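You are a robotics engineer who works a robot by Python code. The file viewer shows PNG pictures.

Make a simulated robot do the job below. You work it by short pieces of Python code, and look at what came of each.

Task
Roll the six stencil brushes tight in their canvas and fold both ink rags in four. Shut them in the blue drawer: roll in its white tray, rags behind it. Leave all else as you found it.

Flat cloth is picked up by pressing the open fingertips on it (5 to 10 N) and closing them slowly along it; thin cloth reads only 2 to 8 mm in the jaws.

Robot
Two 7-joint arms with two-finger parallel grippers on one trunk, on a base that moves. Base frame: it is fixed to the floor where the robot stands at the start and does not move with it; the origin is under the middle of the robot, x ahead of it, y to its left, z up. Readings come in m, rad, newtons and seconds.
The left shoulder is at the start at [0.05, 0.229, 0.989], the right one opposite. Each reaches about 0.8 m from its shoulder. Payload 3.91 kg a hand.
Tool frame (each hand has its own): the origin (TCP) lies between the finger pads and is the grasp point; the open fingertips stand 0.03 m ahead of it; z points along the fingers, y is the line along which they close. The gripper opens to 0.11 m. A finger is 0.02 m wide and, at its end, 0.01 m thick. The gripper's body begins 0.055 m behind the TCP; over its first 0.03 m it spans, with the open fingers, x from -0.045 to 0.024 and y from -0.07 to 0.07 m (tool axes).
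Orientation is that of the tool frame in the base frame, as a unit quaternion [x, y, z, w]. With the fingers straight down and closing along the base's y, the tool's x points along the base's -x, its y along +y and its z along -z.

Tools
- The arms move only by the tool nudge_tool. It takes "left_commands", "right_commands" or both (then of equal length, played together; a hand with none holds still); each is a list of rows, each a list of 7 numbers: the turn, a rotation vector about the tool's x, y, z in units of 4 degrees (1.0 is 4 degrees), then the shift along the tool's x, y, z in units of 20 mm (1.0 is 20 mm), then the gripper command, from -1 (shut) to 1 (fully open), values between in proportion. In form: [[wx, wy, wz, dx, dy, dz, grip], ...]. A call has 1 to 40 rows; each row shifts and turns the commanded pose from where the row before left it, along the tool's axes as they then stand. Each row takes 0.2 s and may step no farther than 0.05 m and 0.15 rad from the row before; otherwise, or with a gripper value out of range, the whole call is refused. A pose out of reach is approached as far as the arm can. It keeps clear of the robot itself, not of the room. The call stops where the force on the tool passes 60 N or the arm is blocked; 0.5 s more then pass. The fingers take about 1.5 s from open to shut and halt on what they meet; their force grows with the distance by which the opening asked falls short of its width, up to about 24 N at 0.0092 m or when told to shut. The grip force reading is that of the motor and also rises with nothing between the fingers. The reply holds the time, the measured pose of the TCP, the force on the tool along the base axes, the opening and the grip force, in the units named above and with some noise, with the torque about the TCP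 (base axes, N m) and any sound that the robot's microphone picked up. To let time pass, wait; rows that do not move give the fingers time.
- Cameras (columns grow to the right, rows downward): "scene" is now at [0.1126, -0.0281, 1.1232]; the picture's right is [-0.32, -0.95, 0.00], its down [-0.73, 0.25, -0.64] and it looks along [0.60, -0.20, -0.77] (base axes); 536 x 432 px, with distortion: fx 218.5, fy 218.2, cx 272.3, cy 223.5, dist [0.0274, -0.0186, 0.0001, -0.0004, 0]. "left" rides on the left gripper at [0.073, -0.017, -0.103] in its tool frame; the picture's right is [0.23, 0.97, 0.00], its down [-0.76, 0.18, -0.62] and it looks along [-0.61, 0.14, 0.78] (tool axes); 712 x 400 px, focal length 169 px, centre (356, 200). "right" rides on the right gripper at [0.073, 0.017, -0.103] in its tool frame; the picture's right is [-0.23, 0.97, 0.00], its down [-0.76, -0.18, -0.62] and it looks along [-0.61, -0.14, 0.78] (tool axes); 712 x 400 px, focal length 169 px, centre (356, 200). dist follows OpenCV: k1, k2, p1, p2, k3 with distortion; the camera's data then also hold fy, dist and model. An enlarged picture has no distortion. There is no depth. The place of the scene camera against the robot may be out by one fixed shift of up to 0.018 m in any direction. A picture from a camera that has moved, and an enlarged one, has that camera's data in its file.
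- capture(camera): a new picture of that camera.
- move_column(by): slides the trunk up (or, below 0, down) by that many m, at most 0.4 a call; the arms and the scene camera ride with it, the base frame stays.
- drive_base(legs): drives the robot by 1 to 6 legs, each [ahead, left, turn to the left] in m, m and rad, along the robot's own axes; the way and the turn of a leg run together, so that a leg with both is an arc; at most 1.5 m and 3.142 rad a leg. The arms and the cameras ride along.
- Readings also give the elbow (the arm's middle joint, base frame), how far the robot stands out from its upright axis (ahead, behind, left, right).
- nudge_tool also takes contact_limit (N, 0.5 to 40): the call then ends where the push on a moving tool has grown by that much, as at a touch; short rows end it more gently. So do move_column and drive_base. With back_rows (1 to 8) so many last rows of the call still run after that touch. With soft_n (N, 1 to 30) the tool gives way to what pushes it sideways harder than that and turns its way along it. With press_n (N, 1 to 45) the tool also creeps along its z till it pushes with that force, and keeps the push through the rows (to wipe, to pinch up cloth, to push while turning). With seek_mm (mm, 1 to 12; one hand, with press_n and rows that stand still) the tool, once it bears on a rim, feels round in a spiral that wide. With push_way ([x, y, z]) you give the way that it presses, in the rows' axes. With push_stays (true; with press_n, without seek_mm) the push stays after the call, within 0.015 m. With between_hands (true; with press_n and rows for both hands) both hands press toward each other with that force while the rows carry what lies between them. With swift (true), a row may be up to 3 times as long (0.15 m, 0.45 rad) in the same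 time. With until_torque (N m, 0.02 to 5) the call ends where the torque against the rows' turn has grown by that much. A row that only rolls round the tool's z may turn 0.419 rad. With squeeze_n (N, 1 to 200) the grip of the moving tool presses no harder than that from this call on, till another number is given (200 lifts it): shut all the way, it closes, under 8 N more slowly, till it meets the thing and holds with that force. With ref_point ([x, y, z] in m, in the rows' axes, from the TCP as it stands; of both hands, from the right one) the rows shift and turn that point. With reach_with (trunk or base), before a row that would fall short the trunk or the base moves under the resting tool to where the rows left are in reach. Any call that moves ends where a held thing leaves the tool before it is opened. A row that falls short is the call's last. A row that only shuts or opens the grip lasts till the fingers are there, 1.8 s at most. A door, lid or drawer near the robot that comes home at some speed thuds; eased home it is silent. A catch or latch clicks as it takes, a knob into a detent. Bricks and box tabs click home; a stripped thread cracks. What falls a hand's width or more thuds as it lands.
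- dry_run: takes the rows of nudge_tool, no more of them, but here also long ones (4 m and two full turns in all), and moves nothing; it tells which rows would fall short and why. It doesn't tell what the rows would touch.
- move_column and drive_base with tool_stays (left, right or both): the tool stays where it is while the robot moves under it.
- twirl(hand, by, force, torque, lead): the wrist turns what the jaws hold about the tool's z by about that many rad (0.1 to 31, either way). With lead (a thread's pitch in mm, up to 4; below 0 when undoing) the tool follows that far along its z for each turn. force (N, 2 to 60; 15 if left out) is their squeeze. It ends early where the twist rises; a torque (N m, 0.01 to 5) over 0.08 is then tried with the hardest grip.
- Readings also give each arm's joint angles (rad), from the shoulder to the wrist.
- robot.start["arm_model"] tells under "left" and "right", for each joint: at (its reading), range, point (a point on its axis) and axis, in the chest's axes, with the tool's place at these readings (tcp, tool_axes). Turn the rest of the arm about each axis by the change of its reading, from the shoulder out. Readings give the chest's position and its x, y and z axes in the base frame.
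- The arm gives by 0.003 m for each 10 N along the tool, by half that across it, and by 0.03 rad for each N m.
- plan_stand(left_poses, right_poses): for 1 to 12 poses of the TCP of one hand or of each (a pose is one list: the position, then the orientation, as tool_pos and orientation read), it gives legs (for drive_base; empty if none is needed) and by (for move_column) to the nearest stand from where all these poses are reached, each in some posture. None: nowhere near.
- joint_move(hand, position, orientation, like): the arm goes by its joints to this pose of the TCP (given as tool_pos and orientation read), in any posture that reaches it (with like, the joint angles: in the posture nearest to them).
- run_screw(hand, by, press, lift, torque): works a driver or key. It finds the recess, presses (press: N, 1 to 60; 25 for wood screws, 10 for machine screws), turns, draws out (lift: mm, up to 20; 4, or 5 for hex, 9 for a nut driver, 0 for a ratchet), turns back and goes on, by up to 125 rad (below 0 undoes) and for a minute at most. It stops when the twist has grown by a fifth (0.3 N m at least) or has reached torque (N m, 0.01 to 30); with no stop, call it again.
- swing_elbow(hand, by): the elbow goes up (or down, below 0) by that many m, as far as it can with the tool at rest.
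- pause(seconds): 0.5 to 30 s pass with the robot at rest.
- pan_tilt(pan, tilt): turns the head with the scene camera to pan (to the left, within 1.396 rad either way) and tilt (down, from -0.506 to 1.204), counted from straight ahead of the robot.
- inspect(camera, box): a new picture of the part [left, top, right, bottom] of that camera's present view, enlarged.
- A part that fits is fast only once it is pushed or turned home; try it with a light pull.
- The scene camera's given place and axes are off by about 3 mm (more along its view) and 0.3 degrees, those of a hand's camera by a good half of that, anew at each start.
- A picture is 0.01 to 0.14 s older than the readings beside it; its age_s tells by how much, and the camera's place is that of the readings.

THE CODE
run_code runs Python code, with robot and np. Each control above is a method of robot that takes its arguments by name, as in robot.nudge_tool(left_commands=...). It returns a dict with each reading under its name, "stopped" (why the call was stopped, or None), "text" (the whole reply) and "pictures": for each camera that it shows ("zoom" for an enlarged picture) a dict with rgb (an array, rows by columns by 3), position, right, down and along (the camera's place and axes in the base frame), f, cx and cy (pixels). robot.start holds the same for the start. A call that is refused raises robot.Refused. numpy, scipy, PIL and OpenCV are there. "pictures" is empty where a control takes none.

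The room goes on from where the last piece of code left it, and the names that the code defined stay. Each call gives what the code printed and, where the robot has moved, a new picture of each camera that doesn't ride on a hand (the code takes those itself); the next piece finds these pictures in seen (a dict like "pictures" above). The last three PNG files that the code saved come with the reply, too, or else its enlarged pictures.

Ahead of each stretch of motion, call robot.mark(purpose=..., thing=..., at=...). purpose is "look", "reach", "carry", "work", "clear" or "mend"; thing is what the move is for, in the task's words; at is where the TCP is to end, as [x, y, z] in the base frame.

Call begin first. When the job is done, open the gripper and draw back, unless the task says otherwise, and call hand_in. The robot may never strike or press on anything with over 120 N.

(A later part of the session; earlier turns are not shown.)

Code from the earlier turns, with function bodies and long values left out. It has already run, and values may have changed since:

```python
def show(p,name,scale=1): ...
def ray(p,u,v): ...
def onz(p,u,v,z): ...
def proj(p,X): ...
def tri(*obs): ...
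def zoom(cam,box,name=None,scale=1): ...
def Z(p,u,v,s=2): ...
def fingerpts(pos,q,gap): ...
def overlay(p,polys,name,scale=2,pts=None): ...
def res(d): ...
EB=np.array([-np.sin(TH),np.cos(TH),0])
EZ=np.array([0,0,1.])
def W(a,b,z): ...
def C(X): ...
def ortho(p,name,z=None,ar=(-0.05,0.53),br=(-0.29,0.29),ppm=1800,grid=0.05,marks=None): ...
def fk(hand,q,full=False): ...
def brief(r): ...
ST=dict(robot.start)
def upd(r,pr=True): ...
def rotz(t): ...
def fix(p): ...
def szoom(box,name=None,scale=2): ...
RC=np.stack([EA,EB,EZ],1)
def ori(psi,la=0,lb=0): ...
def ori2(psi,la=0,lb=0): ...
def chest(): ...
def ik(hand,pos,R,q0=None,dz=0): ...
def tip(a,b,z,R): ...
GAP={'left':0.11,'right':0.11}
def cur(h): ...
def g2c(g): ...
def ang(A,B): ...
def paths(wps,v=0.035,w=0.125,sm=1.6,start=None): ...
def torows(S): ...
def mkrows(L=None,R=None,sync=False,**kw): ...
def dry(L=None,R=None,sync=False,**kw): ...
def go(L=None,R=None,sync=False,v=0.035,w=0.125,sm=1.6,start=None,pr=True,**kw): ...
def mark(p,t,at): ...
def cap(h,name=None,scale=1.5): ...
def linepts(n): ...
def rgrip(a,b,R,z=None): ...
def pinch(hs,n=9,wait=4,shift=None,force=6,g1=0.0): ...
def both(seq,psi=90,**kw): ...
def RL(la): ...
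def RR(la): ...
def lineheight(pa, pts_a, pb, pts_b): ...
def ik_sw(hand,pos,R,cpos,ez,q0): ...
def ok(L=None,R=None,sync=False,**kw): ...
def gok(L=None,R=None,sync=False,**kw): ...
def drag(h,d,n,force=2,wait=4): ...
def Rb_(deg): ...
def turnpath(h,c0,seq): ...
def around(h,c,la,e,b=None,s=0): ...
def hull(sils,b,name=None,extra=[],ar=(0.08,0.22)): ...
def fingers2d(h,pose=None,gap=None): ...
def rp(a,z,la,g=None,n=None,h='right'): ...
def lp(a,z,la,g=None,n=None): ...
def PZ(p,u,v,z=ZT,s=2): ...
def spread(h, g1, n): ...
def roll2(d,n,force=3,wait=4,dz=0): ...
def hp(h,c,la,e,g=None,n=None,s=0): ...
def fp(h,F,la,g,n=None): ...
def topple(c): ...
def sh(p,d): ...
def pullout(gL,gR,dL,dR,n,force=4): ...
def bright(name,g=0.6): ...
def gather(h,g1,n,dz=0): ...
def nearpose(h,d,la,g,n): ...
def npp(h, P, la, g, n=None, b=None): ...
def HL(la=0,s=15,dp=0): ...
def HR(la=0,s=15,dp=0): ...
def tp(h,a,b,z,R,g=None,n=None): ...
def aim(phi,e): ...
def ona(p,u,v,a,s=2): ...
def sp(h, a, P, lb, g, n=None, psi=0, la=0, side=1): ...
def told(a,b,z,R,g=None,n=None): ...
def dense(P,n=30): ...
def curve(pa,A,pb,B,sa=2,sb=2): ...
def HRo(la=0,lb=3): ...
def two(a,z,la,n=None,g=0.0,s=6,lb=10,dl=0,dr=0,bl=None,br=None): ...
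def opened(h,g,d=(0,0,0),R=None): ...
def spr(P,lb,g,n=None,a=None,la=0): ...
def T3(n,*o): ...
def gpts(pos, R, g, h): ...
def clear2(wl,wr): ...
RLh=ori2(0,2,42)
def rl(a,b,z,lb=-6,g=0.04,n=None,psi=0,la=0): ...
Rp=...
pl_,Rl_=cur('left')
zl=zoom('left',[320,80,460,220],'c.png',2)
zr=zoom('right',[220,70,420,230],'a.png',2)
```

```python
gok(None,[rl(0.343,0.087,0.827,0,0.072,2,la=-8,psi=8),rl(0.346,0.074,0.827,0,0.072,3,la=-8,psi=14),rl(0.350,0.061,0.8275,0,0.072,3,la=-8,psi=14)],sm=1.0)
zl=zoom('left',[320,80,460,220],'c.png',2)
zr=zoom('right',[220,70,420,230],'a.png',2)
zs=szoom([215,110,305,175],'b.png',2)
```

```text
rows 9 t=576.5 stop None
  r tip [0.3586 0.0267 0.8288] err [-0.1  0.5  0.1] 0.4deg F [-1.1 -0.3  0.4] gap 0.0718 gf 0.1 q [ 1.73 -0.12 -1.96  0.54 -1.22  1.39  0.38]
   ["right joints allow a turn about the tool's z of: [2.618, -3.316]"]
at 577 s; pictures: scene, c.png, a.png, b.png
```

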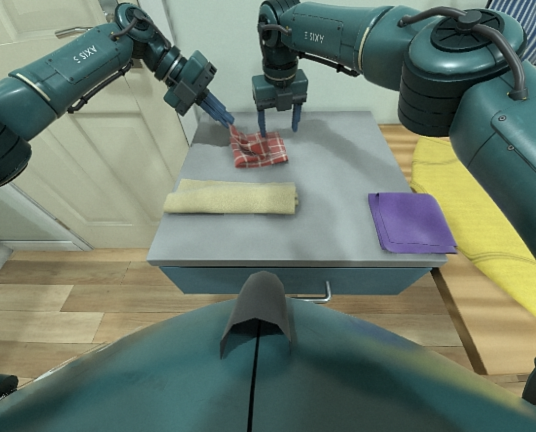

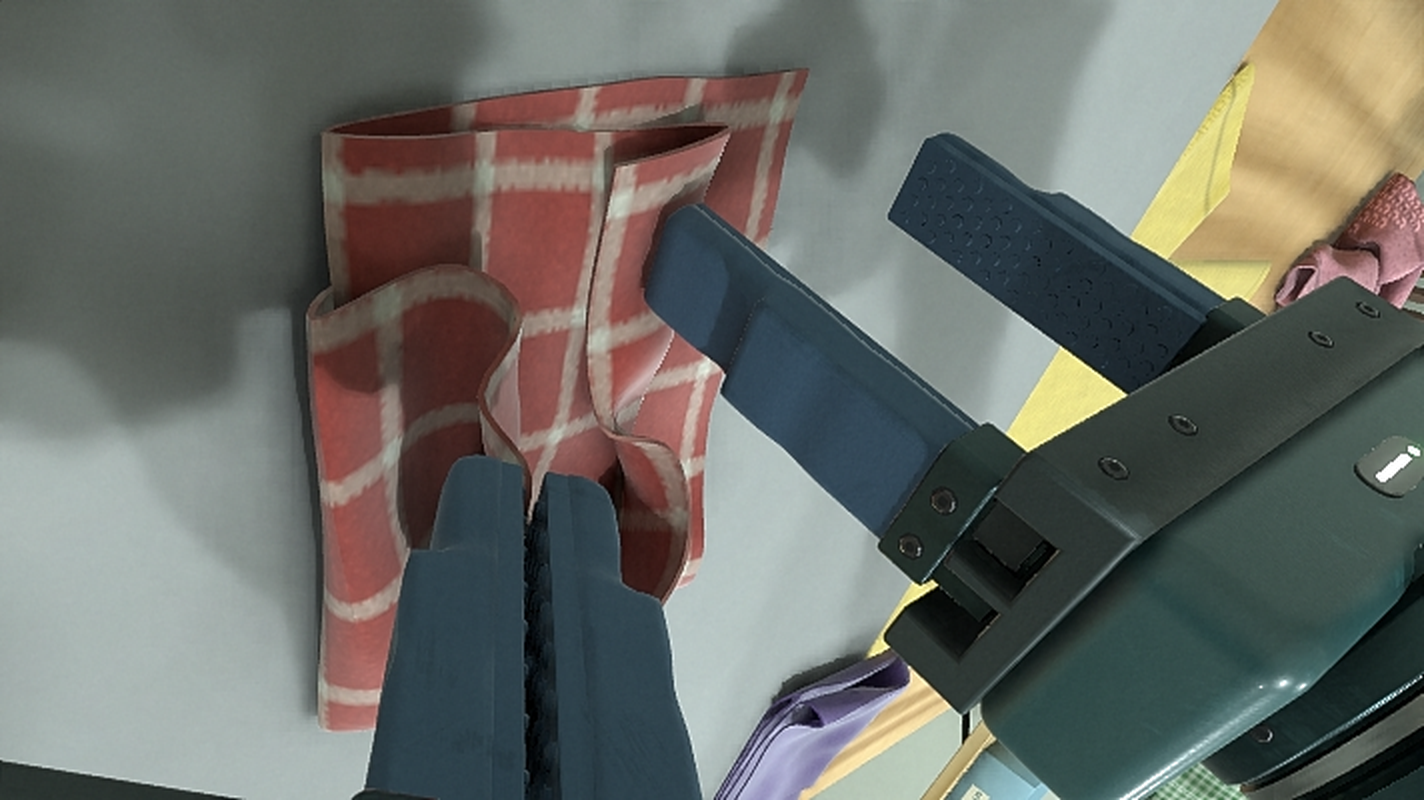

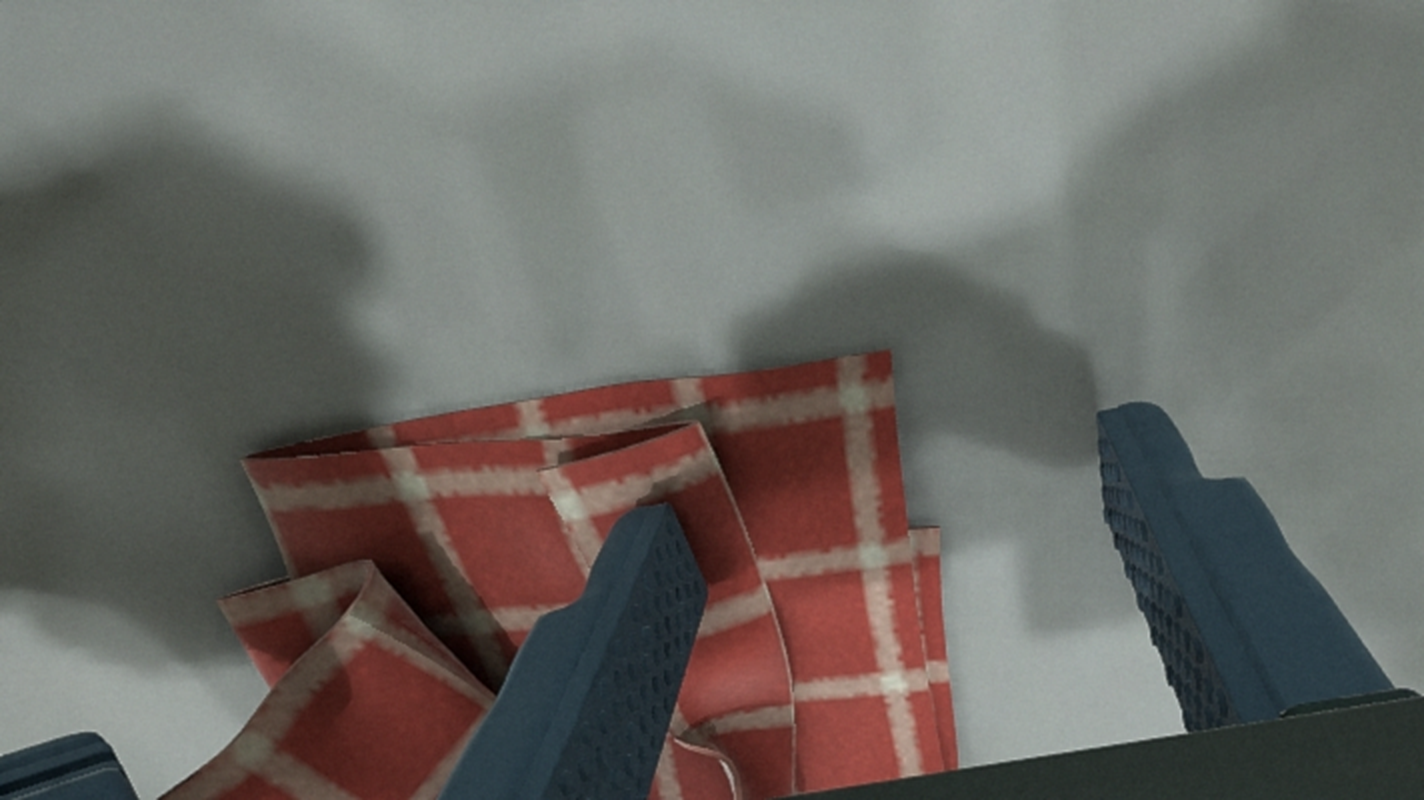

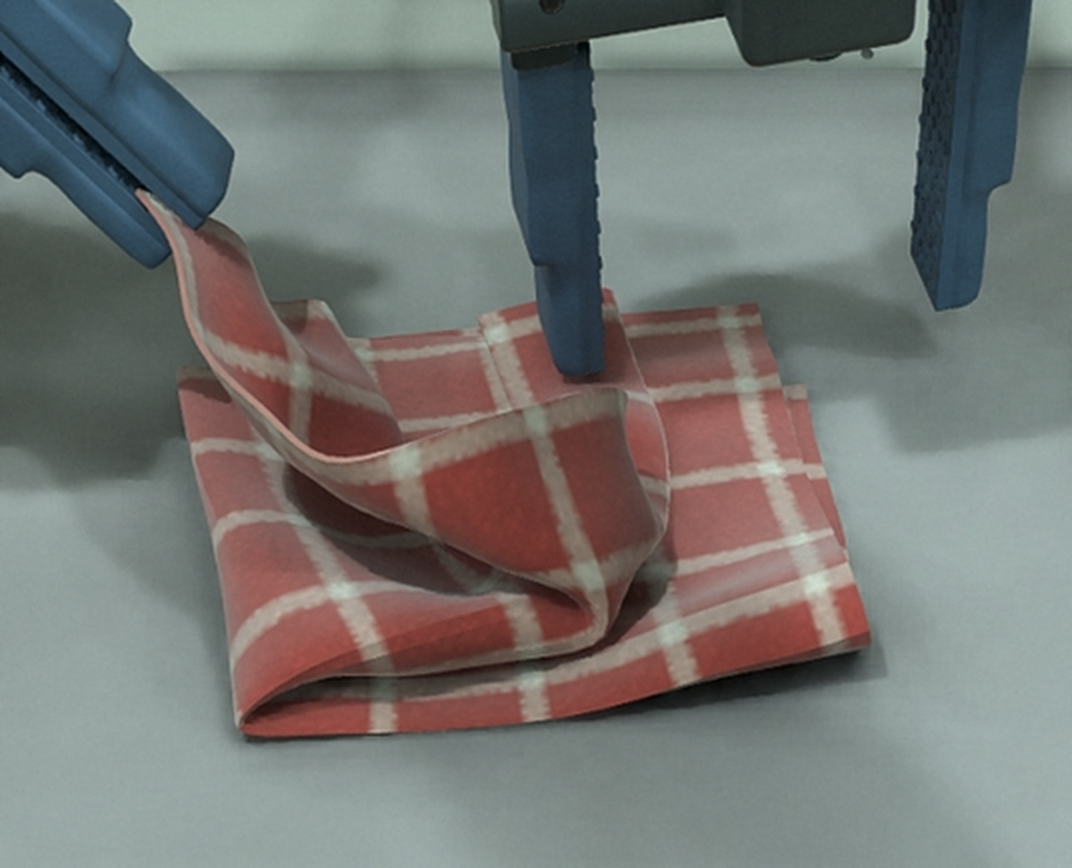

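```python
gok(None,[rl(0.344,0.087,0.828,0,0.072,4,la=-6,psi=14)],sm=1.0)
Rm=cur('right')[1];s=Rm.T@(-EZ)*0.002/0.02
r=upd(robot.nudge_tool(right_commands=[[0,0,0]+[float(x) for x in s]+[g2c(GAP['right'])]]*8,contact_limit=1.2),False)
p,Rm=cur('right');y=Rm[:,1]*np.sign(Rm[:,1]@EB);print(r['stopped'],C(p+0.03*Rm[:,2]+y*0.036),np.round(RC.T@np.array(ST['right_wrist_force']),1))
zl=zoom('left',[320,80,460,220],'c.png',2)
zr=zoom('right',[220,70,420,230],'a.png',2)
zs=szoom([215,110,305,175],'b.png',2)
```

```text
rows 5 t=578.0 stop None
  r tip [0.3516 0.0525 0.8287] err [-1.1  0.6 -0.2] 0.3deg F [-0.7 -0.4  0.4] gap 0.0718 gf 0.0 q [ 1.67 -0.3  -1.95  0.23 -1.21  1.49  0.27]
   ["right joints allow a turn about the tool's z of: [2.793, -3.316]"]
stopped in row 6 (right hand): the force on the tool changed by as much as was asked; the commanded pose now lies on the row's line, as far along as the tool got [0.3433 0.0874 0.8205] [-1.1 -0.4  0.7]
at 580 s; pictures: scene, c.png, a.png, b.png
```

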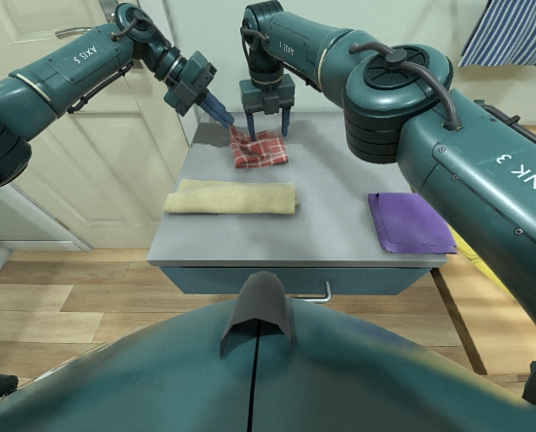

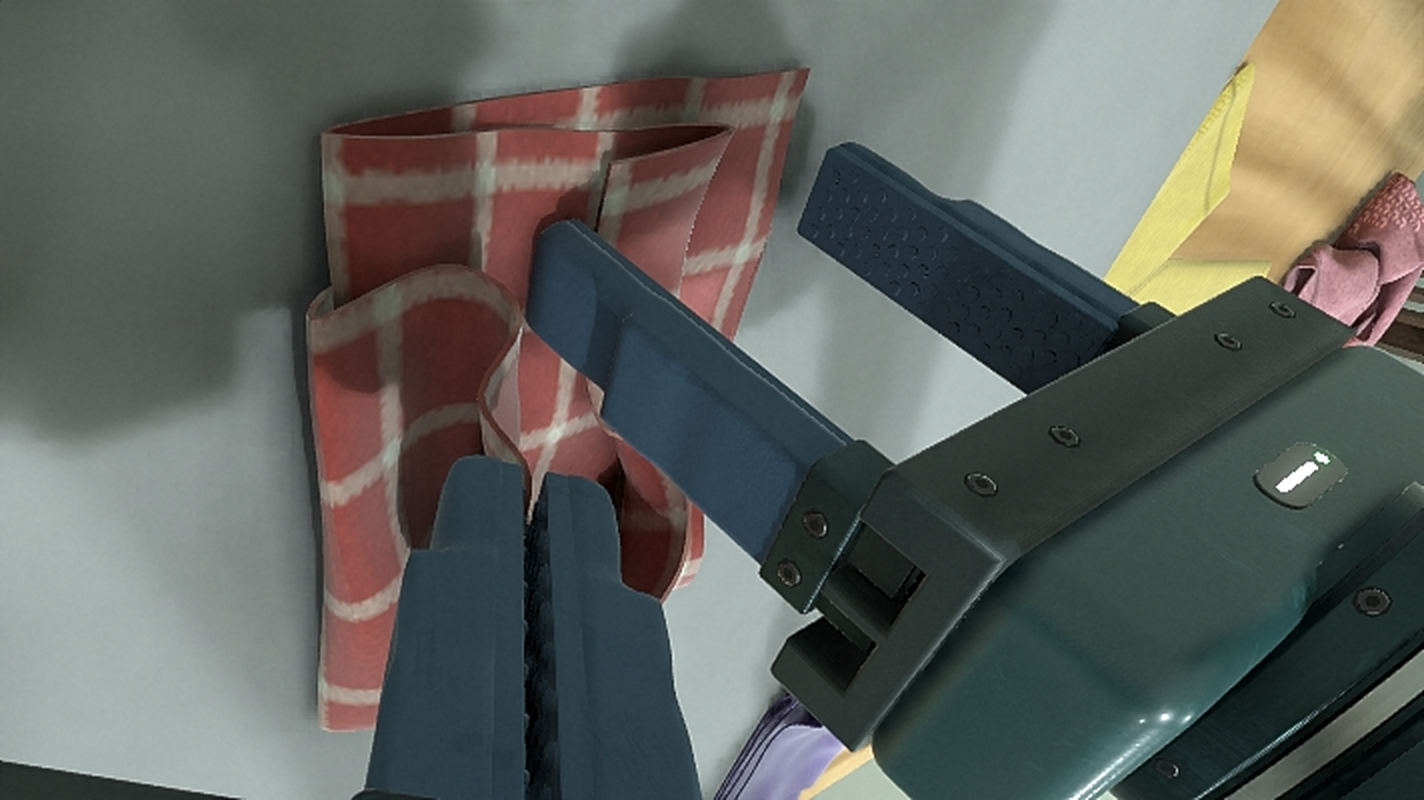

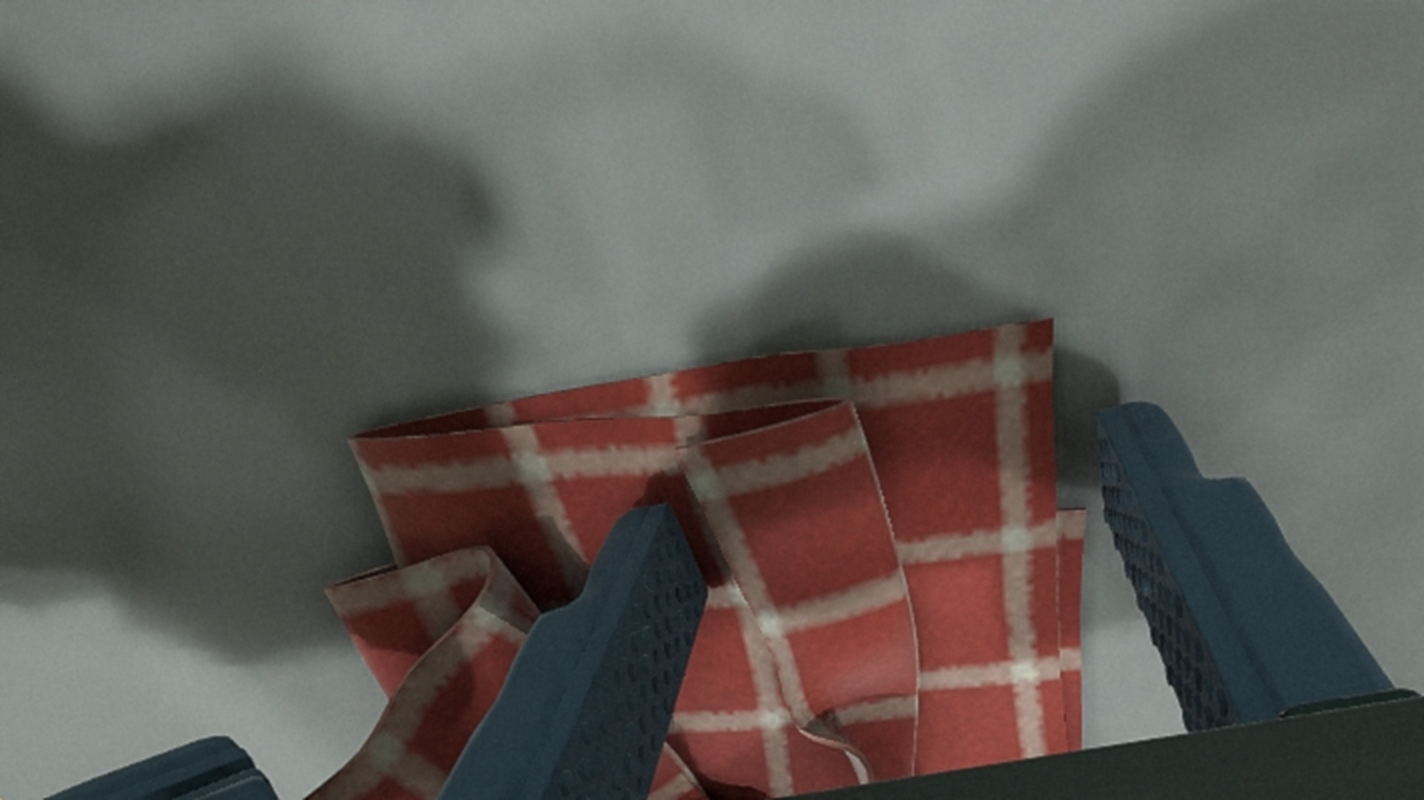

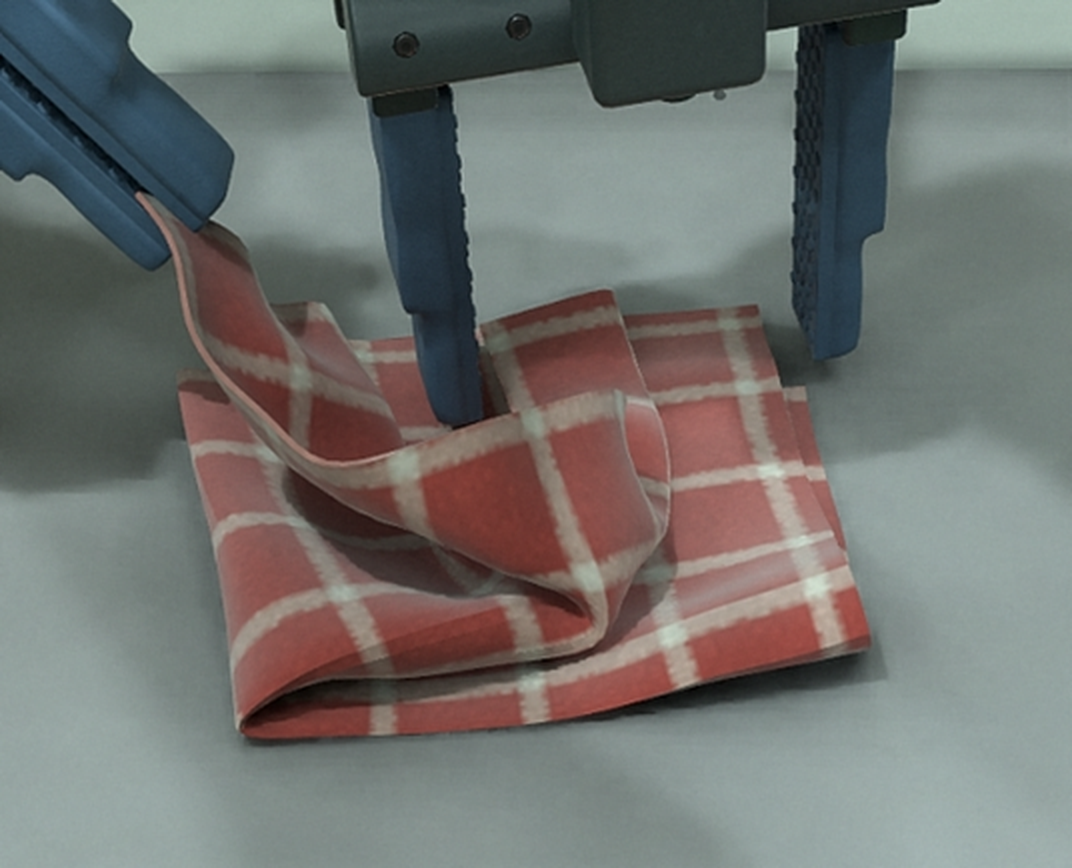

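```python
gok(None,[rl(0.3435,0.085,0.8216,0,0.072,2,la=-6,psi=14),rl(0.346,0.075,0.8216,0,0.072,3,la=-6,psi=14),rl(0.349,0.063,0.822,0,0.072,3,la=-6,psi=14)],sm=1.0)
zl=zoom('left',[320,80,460,220],'c.png',2)
zr=zoom('right',[220,70,420,230],'a.png',2)
zs=szoom([215,110,305,175],'b.png',2)
```

```text
rows 9 t=581.8 stop None
  r tip [0.3579 0.0277 0.823 ] err [ 0.1 -0.3  0.1] 0.3deg F [-0.8 -0.4  0.4] gap 0.0718 gf 0.0 q [ 1.69 -0.19 -1.94  0.39 -1.22  1.44  0.31]
   ["right joints allow a turn about the tool's z of: [2.618, -3.316]"]
at 582 s; pictures: scene, c.png, a.png, b.png
```

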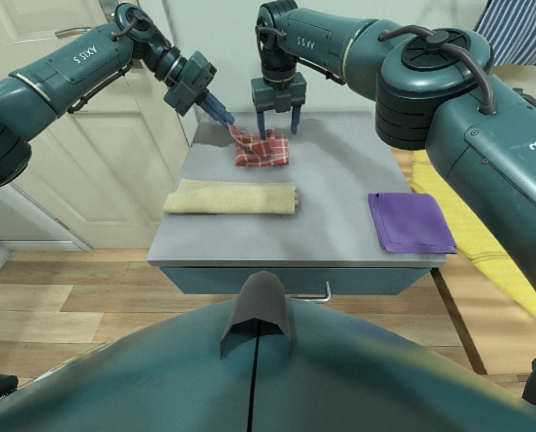

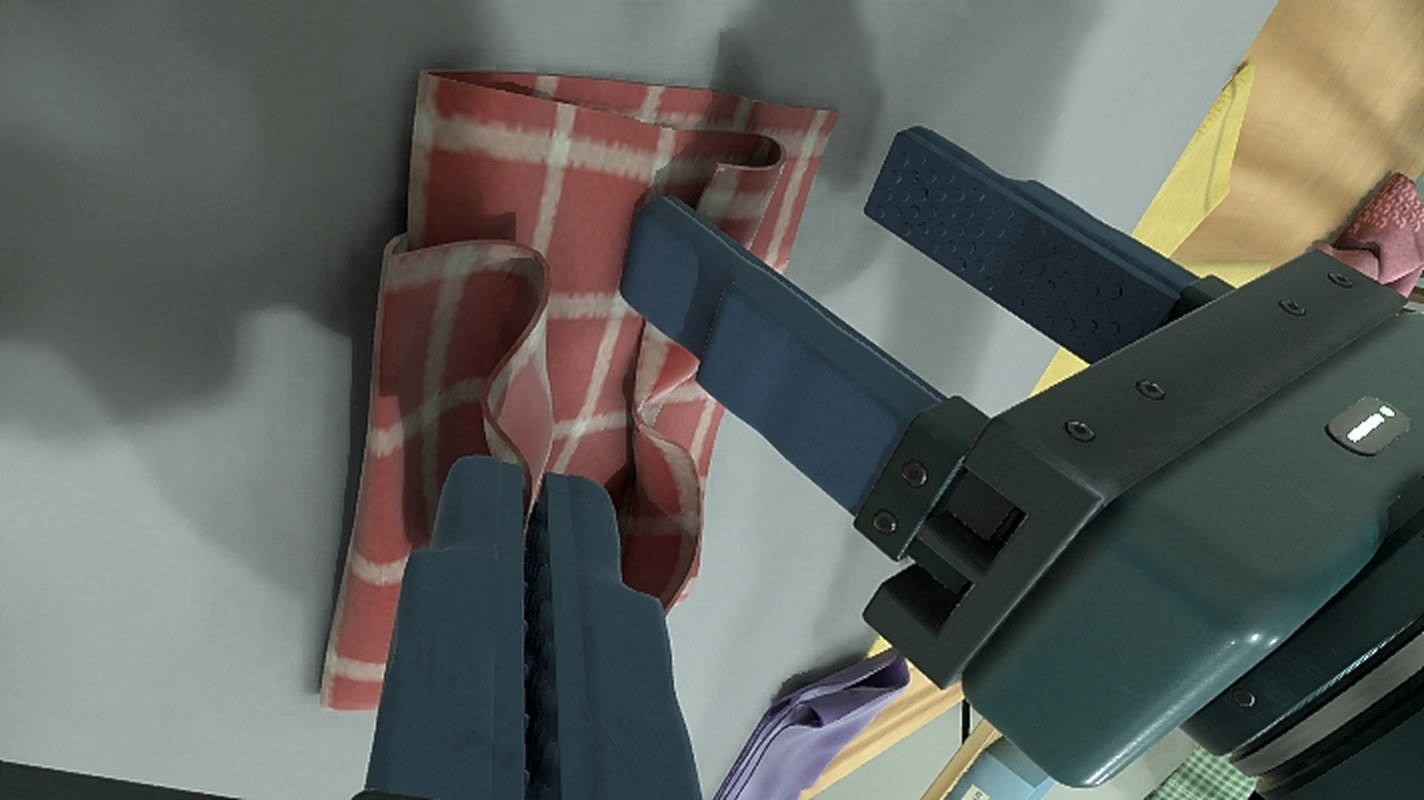

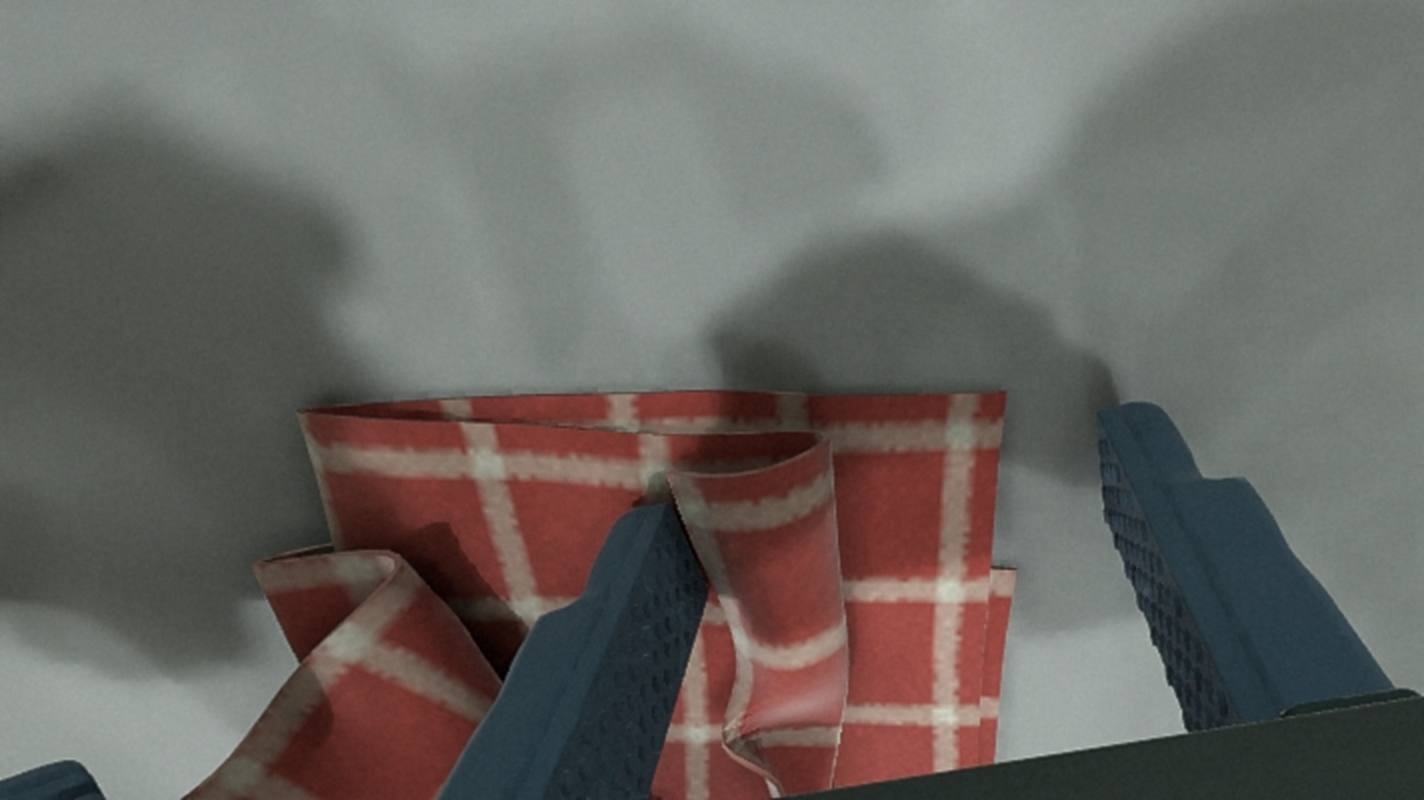

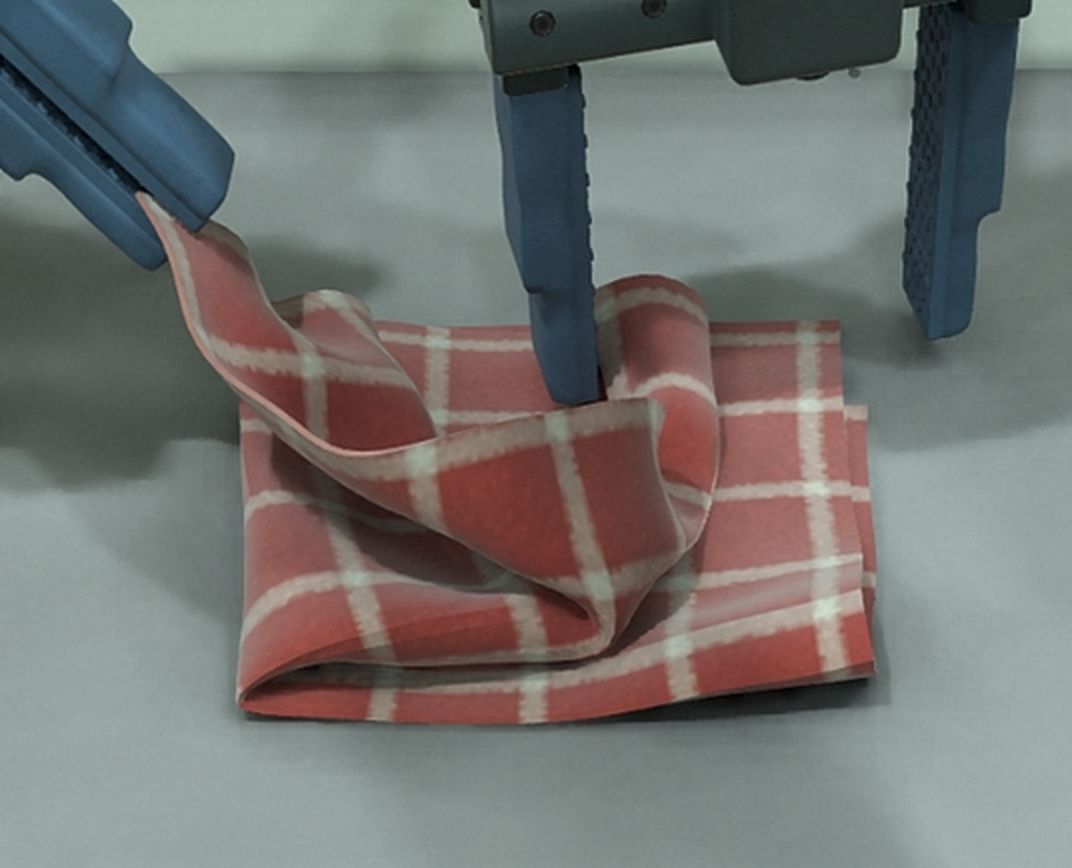

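```python
gok([told(0.3265,0.142,0.876,RLh,0.0,5)],[rl(0.350,0.056,0.826,0,0.072,2,la=-6,psi=10),rl(0.351,0.045,0.833,0,0.072,3,la=-6,psi=6)],sm=1.0)
zl=zoom('left',[320,80,460,220],'c.png',2)
zr=zoom('right',[220,70,420,230],'a.png',2)
zs=szoom([215,110,305,175],'b.png',2)
```

```text
rows 6 t=583.3 stop None
  l tip [0.3265 0.1422 0.8754] err [ 0.   0.1 -0.6] 0.1deg F [ 0.3 -0.3  0.2] gap 0.0019 gf 23.7 q [ 1.5   0.47 -1.32  0.91 -1.08  1.43  0.43]
  r tip [0.3545 0.0091 0.8329] err [-0.2 -0.2 -0.5] 0.2deg F [-0.8 -0.2  0.5] gap 0.0718 gf 0.0 q [ 1.74 -0.08 -1.94  0.56 -1.22  1.43  0.5 ]
   ["left joints allow a turn about the tool's z of: [3.491, -2.618]", "right joints allow a turn about the tool's z of: [2.443, -3.491]"]
at 583 s; pictures: scene, c.png, a.png, b.png
```

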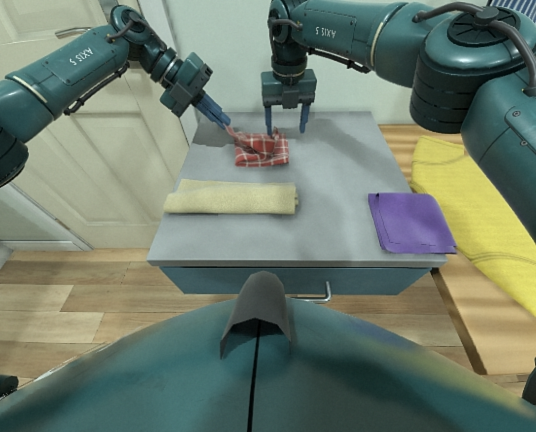

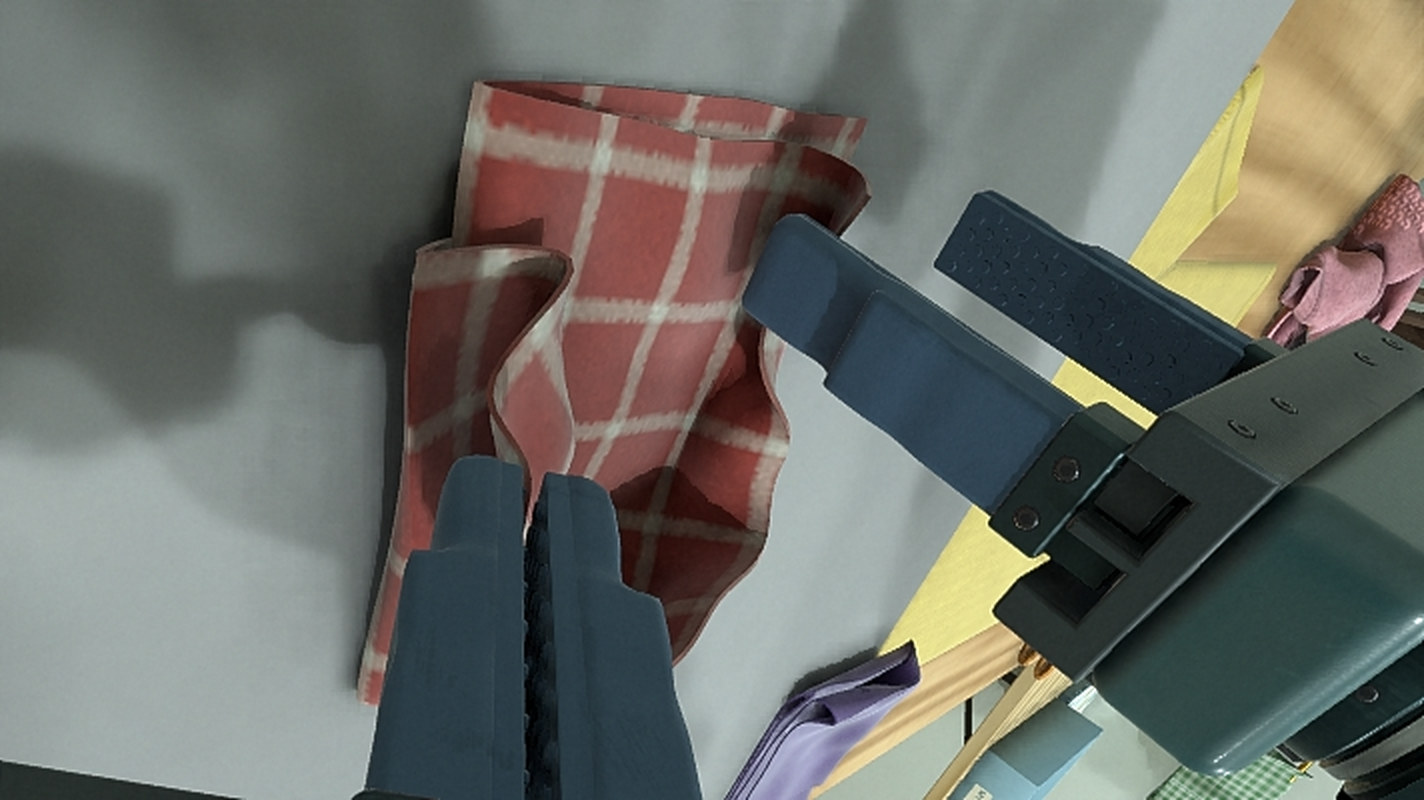

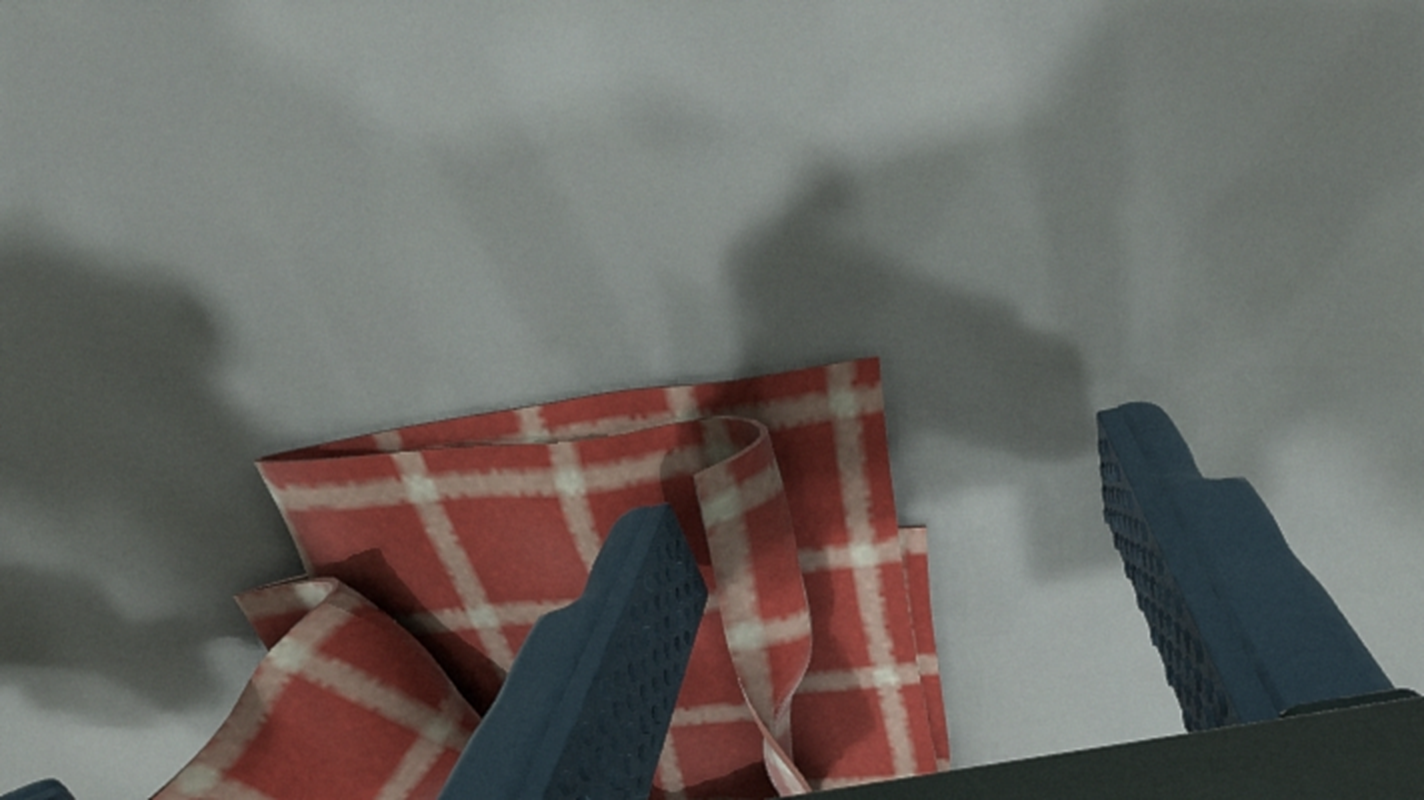

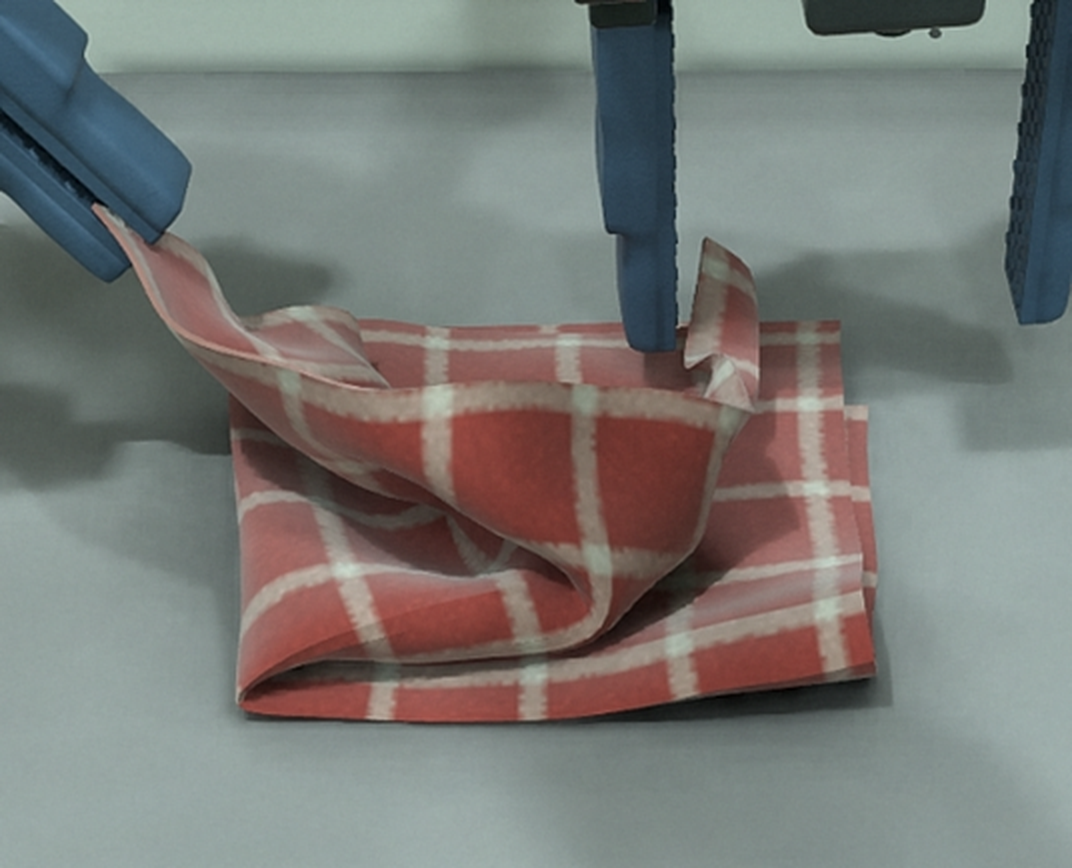

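```python
gok(None,[rl(0.352,0.036,0.829,0,0.072,2,la=-6,psi=3),rl(0.354,0.024,0.826,0,0.066,3,la=-6,psi=0),rl(0.356,0.012,0.8225,0,0.06,3,la=-6,psi=0)],sm=1.0)
zl=zoom('left',[320,80,460,220],'c.png',2)
zr=zoom('right',[220,70,420,230],'a.png',2)
zs=szoom([215,110,305,175],'b.png',2)
```

```text
rows 9 t=585.6 stop None
  r tip [ 0.356  -0.0174  0.8226] err [-0.   0.6  0.1] 0.1deg F [-1.  -0.3  0.4] gap 0.0596 gf 0.1 q [ 1.74  0.01 -1.96  0.66 -1.23  1.39  0.62]
   ["right joints allow a turn about the tool's z of: [2.443, -3.491]"]
at 586 s; pictures: scene, c.png, a.png, b.png
```

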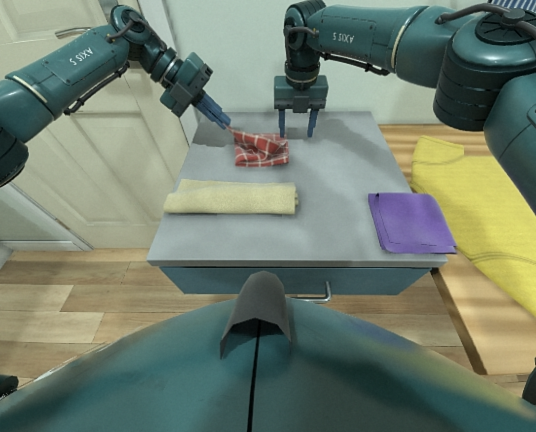

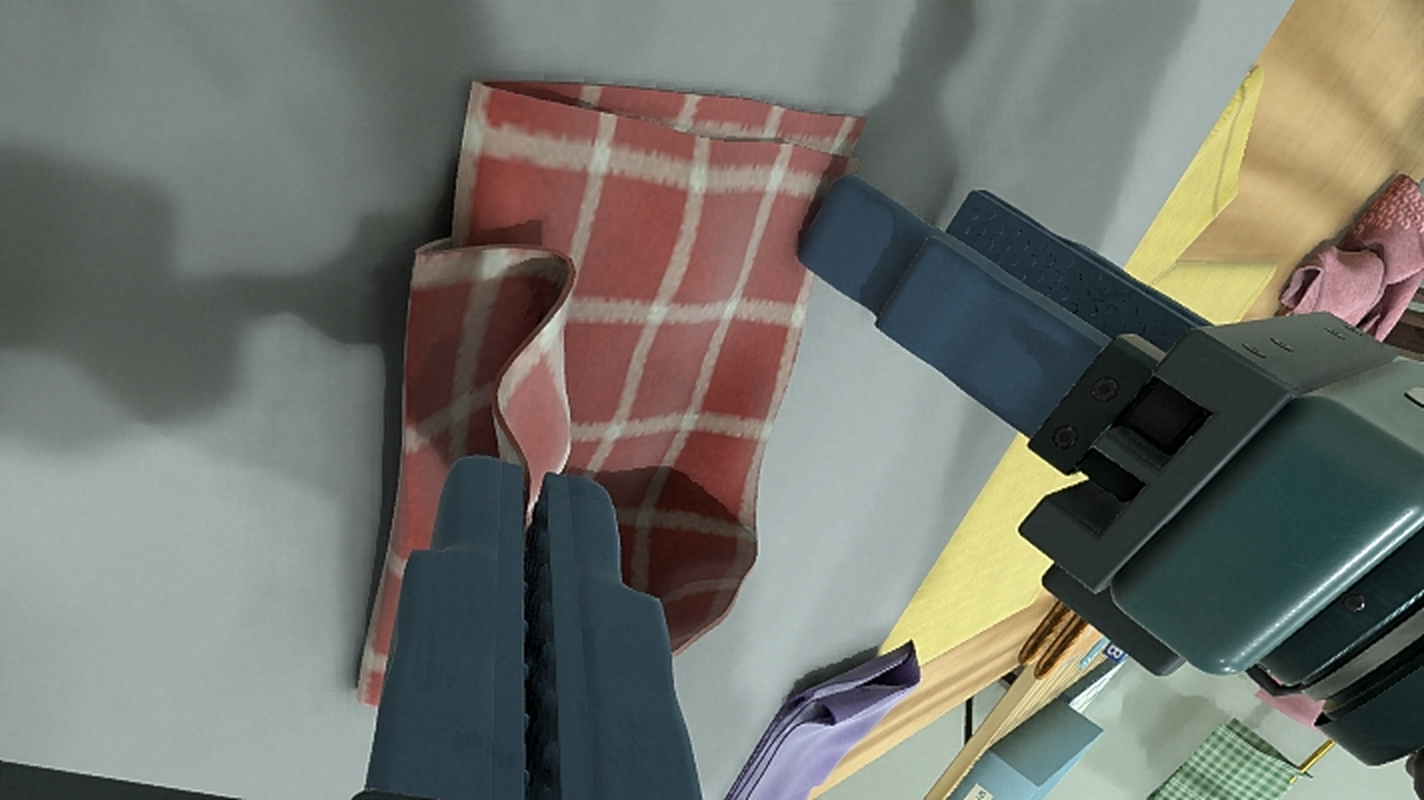

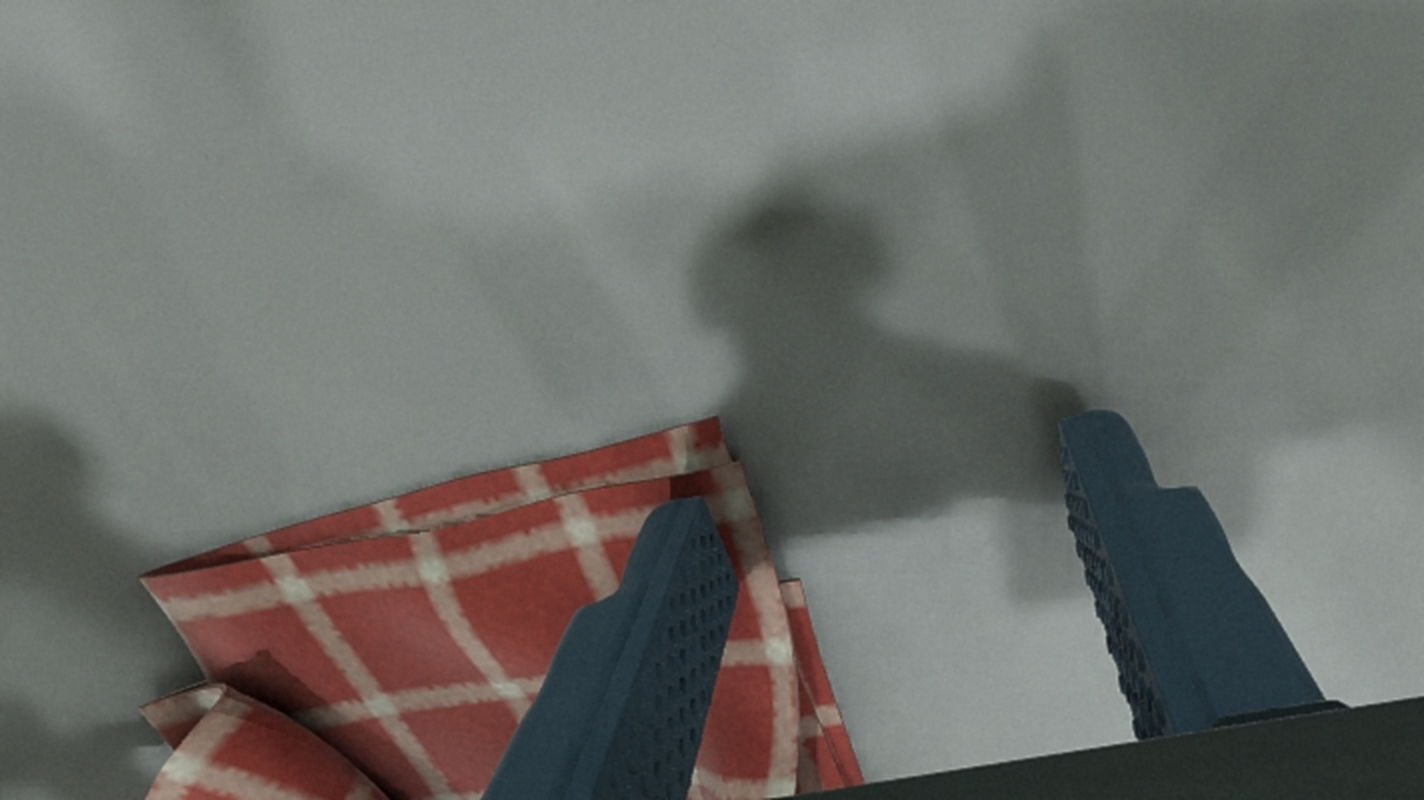

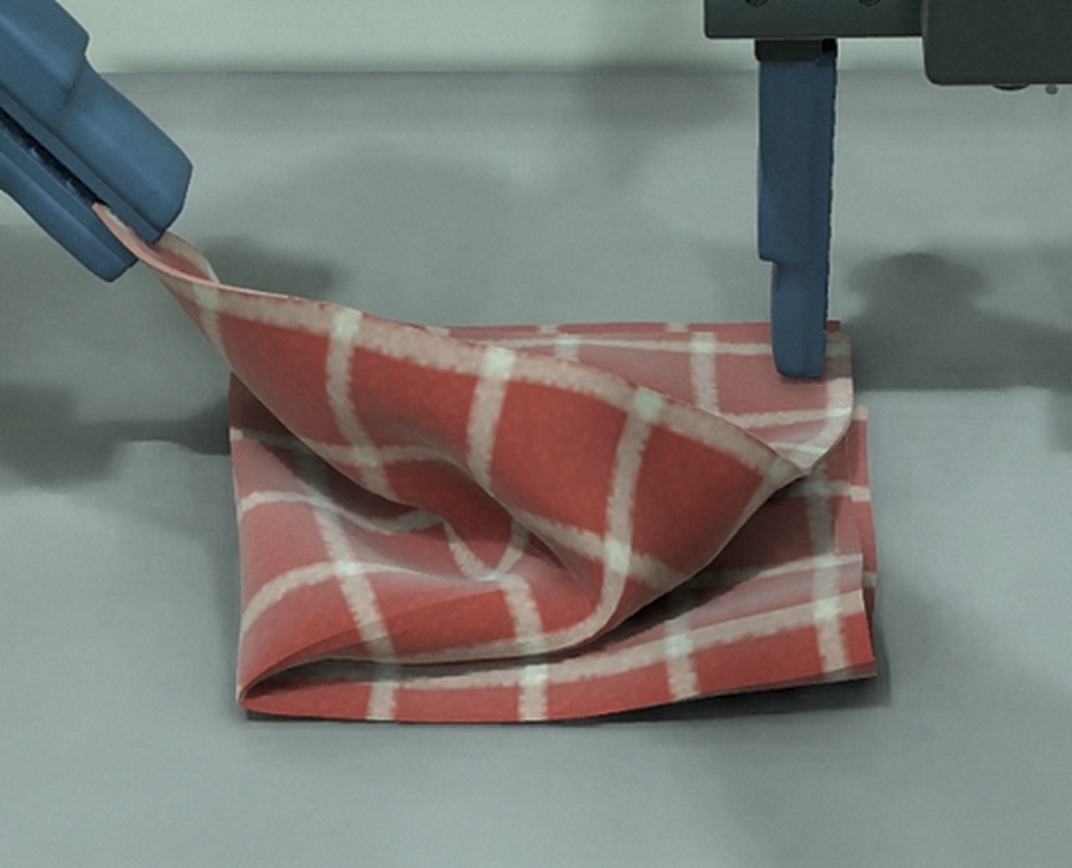

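```python
T3('top spine far',Z(zl,415,250),Z(zr,140,707));T3('l3 corner',Z(zl,857,158),Z(zr,740,462));print('near spine',PZ(zs,240,705,0.827),'near right',PZ(zs,874,675,0.826))
Lp=[told(0.333,0.112,0.897,ori2(0,-3,28),0.0,4),told(0.338,0.075,0.886,ori2(0,-8,14),0.0,3),told(0.341,0.050,0.862,ori2(0,-13,4),0.0,3),told(0.342,0.034,0.838,ori2(0,-16,-4),0.0,4)]
for w in Lp: print(np.round(ik('left',*w[:2])[0],2),ik('left',*w[:2])[1])
Rp=[rl(0.355,0.008,0.85,-2,0.06,2,la=-6),told(0.30,-0.09,0.90,ori2(10,-8,-20),0.06),told(0.25,-0.13,0.92,ori2(20,-10,-25),0.06)]
mark('mend','red rag, lay the top layer back',Lp[-1][0])
print(ok([Lp[0][:3]+(8,)]+Lp[1:],Rp))
```

```text
top spine far [0.352  0.1366 0.8325] [0.0003, 0.0003]
l3 corner [0.3719 0.0055 0.8287] [0.0006, 0.0006]
near spine [0.2363 0.1213 0.827 ] near right [0.2467 0.0011 0.826 ]
[ 1.64  0.36 -1.43  0.93 -1.24  1.43  0.57] 2.3468030798147928e-08
[ 1.71  0.2  -1.55  0.92 -1.4   1.43  0.71] 4.38708997929471e-08
[ 1.72  0.08 -1.65  0.91 -1.54  1.41  0.83] 6.442708746742516e-08
[ 1.71 -0.04 -1.73  0.85 -1.62  1.42  0.91] 7.434747545117003e-08
True
at 586 s; pictures: scene
```

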